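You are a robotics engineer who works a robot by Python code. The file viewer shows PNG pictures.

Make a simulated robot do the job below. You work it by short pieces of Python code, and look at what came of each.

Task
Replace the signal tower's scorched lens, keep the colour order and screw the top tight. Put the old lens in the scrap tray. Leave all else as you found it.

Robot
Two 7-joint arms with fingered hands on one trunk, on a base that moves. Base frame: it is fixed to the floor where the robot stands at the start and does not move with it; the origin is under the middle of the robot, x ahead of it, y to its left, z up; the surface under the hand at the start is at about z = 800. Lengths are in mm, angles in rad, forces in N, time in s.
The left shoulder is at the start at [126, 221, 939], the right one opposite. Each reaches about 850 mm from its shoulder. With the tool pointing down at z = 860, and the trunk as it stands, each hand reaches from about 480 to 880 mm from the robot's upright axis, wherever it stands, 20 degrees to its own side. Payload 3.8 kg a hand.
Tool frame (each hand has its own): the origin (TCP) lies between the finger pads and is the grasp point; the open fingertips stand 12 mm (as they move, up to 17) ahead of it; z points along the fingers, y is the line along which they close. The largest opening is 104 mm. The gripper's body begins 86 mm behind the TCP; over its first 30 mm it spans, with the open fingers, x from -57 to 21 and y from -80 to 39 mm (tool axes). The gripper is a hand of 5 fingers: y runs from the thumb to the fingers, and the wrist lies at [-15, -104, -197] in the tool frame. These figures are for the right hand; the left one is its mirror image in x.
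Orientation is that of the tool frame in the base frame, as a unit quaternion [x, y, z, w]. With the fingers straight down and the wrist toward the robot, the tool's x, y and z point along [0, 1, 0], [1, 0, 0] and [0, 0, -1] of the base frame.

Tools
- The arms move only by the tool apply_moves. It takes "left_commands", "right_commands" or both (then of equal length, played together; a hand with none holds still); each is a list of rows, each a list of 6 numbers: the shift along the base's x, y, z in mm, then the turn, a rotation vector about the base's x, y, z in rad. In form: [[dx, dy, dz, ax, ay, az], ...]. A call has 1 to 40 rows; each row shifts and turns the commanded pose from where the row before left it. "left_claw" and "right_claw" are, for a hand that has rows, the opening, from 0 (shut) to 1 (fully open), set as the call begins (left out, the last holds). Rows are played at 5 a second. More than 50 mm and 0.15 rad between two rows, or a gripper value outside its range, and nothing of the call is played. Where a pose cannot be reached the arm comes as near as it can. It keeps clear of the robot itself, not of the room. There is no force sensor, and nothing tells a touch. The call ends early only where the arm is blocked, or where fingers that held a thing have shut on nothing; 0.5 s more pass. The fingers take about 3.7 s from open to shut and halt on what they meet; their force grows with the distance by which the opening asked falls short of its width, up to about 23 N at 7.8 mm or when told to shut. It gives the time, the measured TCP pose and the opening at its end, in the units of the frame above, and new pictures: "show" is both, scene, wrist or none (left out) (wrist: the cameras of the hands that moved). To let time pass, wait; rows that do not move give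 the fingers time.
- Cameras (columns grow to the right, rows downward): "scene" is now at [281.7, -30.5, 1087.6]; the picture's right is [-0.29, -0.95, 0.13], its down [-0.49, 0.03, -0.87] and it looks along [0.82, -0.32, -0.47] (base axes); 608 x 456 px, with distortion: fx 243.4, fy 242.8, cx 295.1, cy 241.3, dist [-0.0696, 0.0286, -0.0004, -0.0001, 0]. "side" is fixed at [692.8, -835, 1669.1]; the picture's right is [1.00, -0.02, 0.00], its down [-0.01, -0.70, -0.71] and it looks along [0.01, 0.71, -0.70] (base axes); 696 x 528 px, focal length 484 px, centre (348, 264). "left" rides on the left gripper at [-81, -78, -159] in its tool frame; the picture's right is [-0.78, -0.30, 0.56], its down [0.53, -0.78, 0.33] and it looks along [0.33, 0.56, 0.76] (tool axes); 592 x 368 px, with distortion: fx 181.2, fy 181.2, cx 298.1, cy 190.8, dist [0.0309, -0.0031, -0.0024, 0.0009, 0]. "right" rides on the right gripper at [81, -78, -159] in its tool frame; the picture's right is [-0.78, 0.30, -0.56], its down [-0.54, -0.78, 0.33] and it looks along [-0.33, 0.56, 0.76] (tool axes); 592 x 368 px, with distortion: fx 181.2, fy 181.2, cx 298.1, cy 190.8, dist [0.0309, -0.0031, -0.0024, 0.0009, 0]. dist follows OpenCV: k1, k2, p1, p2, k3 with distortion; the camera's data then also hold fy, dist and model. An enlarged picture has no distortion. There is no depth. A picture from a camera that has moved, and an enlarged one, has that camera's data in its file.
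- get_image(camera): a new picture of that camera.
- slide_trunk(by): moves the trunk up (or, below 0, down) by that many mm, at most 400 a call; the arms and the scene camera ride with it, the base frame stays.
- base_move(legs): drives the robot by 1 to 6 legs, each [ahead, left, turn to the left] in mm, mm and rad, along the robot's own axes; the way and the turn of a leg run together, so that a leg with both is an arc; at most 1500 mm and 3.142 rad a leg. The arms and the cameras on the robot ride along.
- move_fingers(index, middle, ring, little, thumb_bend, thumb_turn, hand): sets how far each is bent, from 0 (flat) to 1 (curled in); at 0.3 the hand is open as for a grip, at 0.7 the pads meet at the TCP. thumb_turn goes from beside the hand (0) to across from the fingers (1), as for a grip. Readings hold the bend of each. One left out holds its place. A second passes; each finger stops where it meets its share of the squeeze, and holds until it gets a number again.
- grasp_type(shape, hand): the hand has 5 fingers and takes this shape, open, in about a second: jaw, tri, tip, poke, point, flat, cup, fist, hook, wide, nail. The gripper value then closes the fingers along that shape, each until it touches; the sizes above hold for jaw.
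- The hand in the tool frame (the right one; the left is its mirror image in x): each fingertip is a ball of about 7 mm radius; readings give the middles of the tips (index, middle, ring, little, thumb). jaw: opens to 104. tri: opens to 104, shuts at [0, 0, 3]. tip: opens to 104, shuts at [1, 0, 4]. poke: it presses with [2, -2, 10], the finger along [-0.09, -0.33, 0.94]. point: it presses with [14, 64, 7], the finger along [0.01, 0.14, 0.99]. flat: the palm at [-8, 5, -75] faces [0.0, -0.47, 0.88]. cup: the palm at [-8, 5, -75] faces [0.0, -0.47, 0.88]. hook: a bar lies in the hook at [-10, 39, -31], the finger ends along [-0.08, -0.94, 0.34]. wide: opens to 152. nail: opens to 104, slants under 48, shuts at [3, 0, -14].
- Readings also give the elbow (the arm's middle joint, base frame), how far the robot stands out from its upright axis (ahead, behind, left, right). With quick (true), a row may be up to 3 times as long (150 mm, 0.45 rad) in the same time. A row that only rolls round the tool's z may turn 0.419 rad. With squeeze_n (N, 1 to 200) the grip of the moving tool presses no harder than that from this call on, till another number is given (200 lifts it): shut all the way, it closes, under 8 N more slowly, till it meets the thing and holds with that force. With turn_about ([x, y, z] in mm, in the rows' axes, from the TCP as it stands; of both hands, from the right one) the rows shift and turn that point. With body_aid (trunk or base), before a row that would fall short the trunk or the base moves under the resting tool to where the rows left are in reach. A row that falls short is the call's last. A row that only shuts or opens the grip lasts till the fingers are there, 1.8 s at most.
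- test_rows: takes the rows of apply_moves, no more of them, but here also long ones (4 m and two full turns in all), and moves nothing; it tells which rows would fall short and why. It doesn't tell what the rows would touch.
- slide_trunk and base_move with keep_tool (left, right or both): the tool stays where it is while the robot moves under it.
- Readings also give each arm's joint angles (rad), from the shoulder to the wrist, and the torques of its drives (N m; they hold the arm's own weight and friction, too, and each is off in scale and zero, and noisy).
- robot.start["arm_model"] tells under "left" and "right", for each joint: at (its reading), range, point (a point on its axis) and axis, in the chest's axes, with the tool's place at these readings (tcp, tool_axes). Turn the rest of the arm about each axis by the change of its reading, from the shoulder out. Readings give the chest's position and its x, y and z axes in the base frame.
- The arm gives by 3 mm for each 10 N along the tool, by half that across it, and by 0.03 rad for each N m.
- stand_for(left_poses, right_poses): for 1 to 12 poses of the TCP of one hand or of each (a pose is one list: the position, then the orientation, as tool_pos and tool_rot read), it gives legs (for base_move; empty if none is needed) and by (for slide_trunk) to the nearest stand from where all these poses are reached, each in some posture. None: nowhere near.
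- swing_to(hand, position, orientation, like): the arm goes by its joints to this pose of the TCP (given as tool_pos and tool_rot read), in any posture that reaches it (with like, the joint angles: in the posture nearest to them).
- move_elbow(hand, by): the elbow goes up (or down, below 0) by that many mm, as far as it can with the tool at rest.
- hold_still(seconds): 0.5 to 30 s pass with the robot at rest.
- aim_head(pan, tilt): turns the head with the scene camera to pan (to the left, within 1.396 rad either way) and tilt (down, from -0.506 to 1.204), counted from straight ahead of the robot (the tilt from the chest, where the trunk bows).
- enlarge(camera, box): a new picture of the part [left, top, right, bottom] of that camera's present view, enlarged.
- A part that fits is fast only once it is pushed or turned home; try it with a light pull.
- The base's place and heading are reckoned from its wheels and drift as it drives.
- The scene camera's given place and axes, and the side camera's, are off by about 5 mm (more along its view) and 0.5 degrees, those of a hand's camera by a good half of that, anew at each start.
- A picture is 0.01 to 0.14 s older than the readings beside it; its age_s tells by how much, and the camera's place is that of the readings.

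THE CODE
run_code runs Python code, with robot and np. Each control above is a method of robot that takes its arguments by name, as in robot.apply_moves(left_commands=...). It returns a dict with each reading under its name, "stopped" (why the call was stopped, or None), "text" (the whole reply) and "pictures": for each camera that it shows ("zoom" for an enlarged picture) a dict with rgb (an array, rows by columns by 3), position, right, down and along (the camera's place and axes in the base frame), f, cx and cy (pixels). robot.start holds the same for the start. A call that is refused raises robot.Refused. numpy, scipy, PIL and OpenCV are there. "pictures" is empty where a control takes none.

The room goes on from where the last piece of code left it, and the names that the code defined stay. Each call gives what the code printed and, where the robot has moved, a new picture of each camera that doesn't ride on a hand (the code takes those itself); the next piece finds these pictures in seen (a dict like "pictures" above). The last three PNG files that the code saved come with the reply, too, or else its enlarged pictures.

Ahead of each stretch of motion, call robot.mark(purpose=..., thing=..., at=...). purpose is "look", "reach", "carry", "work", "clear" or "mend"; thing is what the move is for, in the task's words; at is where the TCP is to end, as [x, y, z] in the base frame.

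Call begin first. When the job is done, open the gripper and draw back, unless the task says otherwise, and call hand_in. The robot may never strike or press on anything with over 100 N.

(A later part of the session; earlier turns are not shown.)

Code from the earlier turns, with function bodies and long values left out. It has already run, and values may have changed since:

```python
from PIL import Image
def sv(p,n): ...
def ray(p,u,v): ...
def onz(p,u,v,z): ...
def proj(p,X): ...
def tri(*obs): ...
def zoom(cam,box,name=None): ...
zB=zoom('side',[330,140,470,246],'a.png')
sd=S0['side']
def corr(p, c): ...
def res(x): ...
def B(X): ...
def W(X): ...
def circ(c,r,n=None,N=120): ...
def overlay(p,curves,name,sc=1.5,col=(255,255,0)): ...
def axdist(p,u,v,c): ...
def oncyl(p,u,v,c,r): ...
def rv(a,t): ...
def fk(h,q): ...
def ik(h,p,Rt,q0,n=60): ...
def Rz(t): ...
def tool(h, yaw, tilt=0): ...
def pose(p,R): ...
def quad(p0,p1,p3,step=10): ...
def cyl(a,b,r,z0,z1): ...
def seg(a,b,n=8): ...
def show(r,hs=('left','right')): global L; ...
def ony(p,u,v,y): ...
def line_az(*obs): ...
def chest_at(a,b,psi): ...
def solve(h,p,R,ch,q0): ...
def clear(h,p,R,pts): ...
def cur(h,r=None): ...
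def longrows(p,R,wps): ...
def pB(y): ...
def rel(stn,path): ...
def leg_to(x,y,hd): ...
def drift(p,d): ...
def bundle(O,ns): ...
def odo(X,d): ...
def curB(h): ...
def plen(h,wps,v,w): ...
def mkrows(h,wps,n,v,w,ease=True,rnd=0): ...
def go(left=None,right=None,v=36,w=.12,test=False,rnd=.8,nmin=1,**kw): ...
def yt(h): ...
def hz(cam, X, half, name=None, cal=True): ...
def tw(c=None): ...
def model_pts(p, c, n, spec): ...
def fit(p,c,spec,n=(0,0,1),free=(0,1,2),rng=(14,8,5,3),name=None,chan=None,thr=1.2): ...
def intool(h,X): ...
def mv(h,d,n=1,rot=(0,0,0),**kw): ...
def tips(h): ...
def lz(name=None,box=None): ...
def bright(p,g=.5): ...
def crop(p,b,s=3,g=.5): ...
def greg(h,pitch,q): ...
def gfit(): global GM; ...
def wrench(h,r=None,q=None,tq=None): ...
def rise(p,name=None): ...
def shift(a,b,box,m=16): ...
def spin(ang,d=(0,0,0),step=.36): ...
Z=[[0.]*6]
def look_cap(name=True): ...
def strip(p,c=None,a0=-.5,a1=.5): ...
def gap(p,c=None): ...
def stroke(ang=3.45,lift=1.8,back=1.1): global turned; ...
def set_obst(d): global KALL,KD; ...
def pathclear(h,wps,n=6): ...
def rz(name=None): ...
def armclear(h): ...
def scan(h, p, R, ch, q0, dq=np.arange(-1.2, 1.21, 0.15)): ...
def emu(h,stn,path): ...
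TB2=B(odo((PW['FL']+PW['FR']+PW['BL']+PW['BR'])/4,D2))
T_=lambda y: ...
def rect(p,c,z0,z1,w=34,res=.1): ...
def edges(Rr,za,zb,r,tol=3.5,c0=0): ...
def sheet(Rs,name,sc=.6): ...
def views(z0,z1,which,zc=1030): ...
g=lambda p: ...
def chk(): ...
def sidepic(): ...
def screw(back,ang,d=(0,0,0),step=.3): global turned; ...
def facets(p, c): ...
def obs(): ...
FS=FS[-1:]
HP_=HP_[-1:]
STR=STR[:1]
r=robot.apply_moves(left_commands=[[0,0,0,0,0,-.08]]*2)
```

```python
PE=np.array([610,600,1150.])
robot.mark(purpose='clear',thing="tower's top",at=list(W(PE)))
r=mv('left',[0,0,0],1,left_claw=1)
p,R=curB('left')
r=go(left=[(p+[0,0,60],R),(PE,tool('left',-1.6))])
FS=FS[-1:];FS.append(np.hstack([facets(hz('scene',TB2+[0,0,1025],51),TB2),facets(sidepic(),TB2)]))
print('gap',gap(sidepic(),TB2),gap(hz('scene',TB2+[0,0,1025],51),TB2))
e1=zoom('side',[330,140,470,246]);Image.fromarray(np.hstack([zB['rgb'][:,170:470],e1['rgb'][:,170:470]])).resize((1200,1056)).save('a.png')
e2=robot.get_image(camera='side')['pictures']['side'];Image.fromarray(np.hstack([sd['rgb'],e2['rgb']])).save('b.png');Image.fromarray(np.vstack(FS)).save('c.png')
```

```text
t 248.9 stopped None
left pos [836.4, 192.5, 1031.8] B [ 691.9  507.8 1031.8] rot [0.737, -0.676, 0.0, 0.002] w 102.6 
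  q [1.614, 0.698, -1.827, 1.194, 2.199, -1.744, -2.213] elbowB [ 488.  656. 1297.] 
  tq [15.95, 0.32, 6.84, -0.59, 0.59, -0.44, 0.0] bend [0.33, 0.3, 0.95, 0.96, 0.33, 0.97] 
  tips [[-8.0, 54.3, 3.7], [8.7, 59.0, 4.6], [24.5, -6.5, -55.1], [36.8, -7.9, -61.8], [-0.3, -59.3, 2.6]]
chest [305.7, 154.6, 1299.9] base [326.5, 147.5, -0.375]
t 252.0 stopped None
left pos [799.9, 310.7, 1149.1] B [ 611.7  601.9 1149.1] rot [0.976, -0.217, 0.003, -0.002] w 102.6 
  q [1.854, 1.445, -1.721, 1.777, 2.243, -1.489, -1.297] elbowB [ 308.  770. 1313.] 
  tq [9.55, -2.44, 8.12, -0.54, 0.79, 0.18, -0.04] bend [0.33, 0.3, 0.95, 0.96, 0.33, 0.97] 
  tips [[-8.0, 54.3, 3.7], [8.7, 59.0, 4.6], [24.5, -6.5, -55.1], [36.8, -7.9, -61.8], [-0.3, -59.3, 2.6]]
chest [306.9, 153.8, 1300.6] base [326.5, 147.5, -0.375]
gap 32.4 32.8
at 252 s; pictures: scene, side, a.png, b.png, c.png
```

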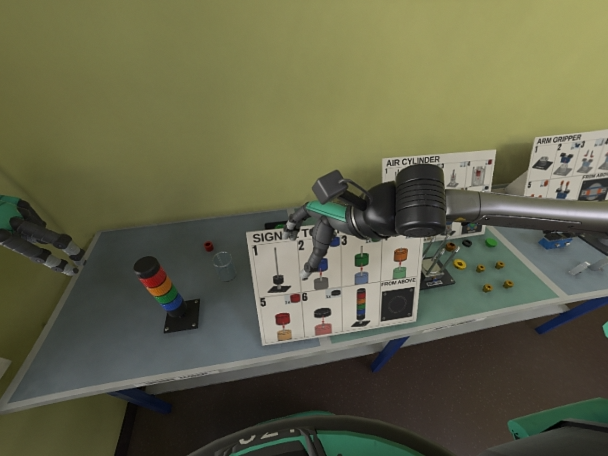

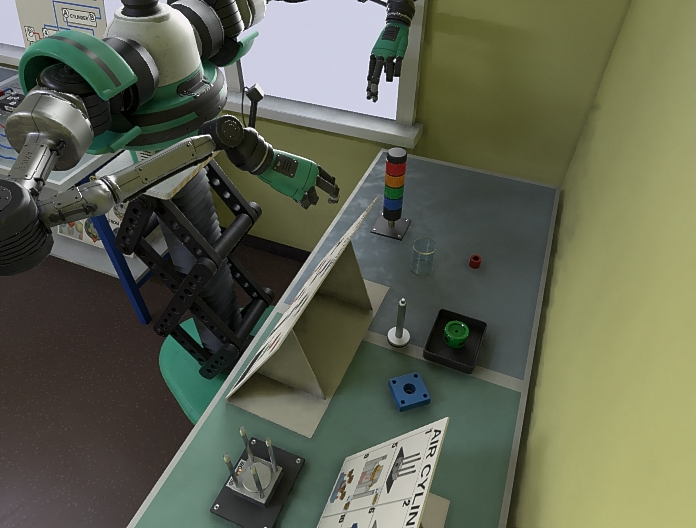

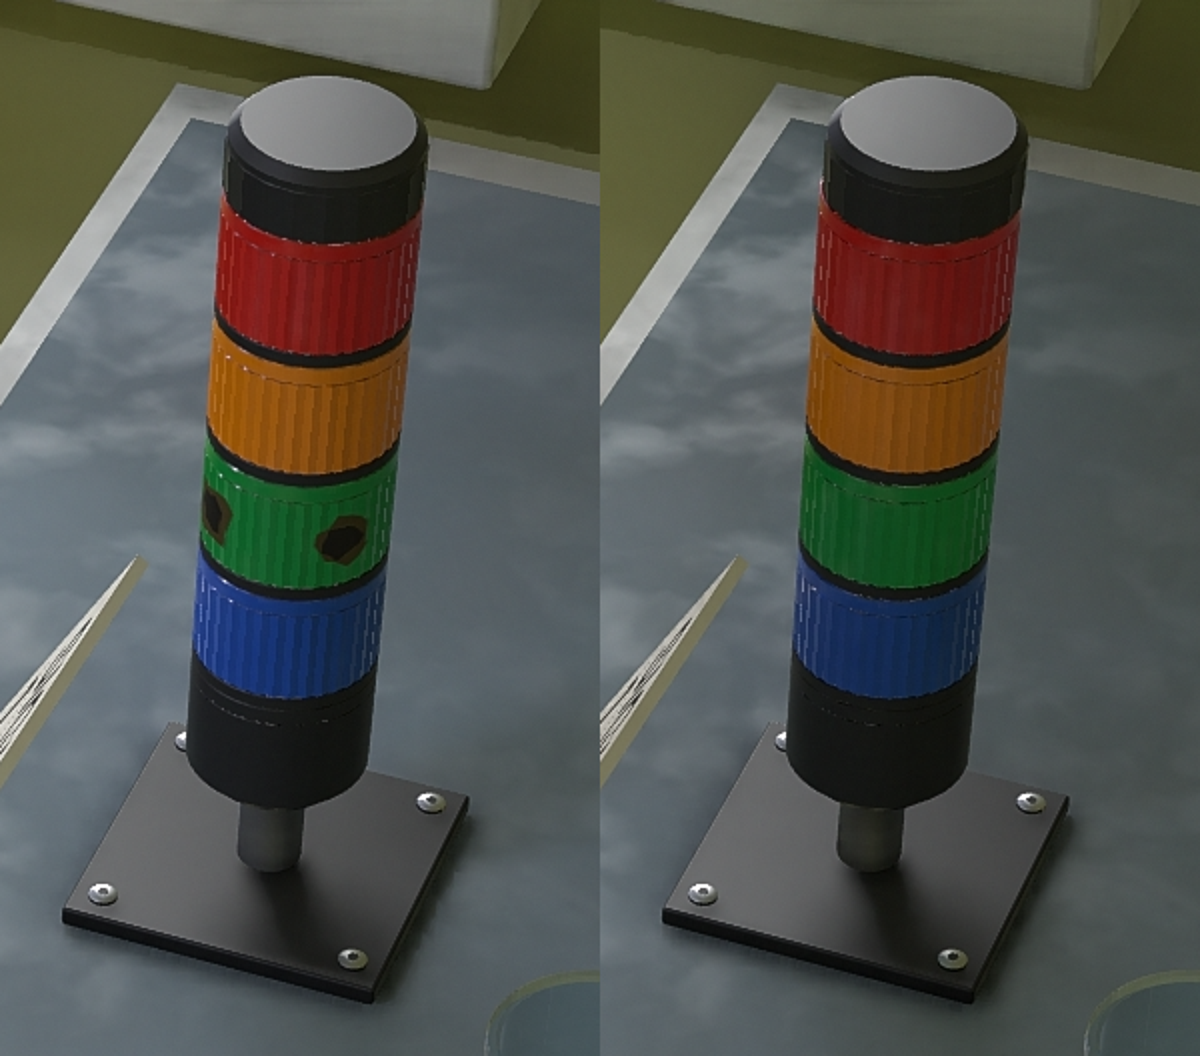

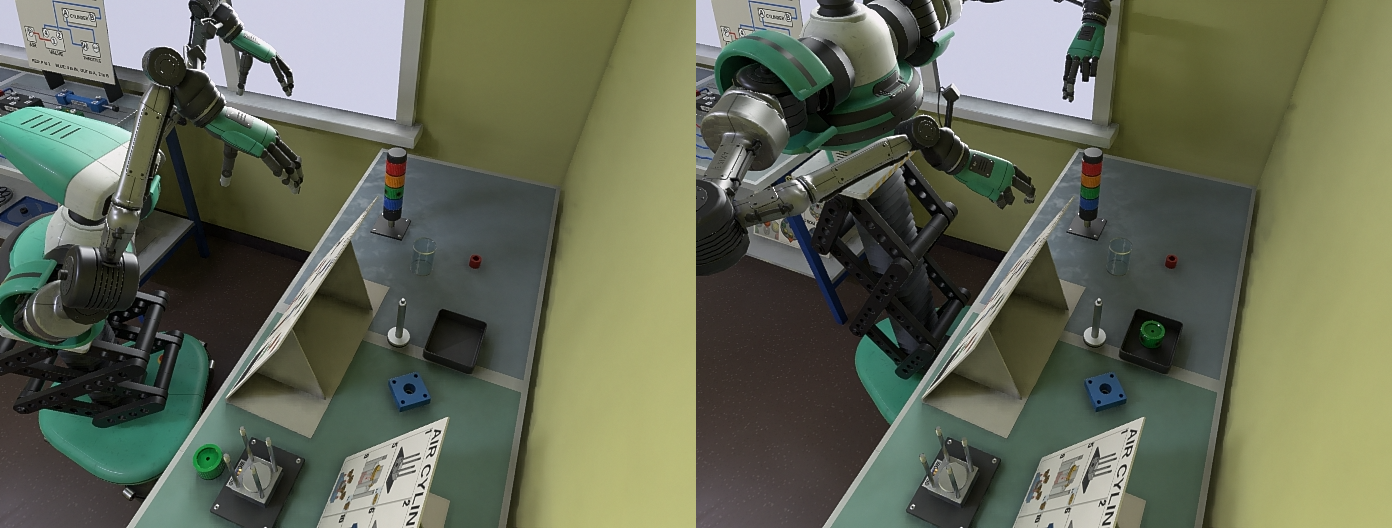

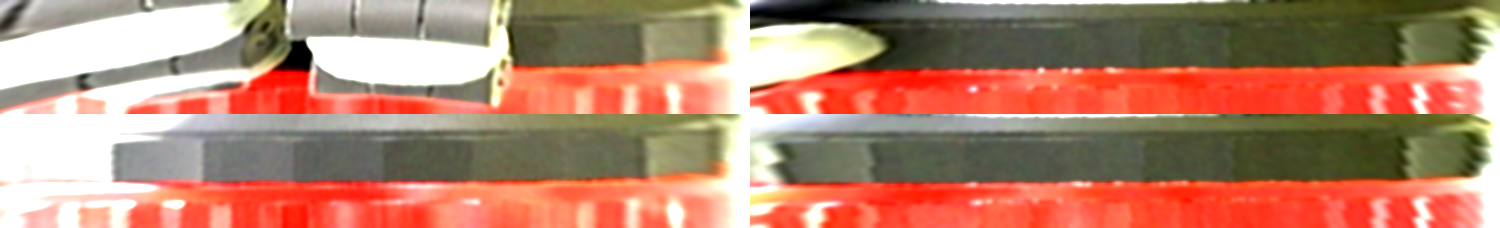

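Request:
hand_in()

```text
Handed in.
```

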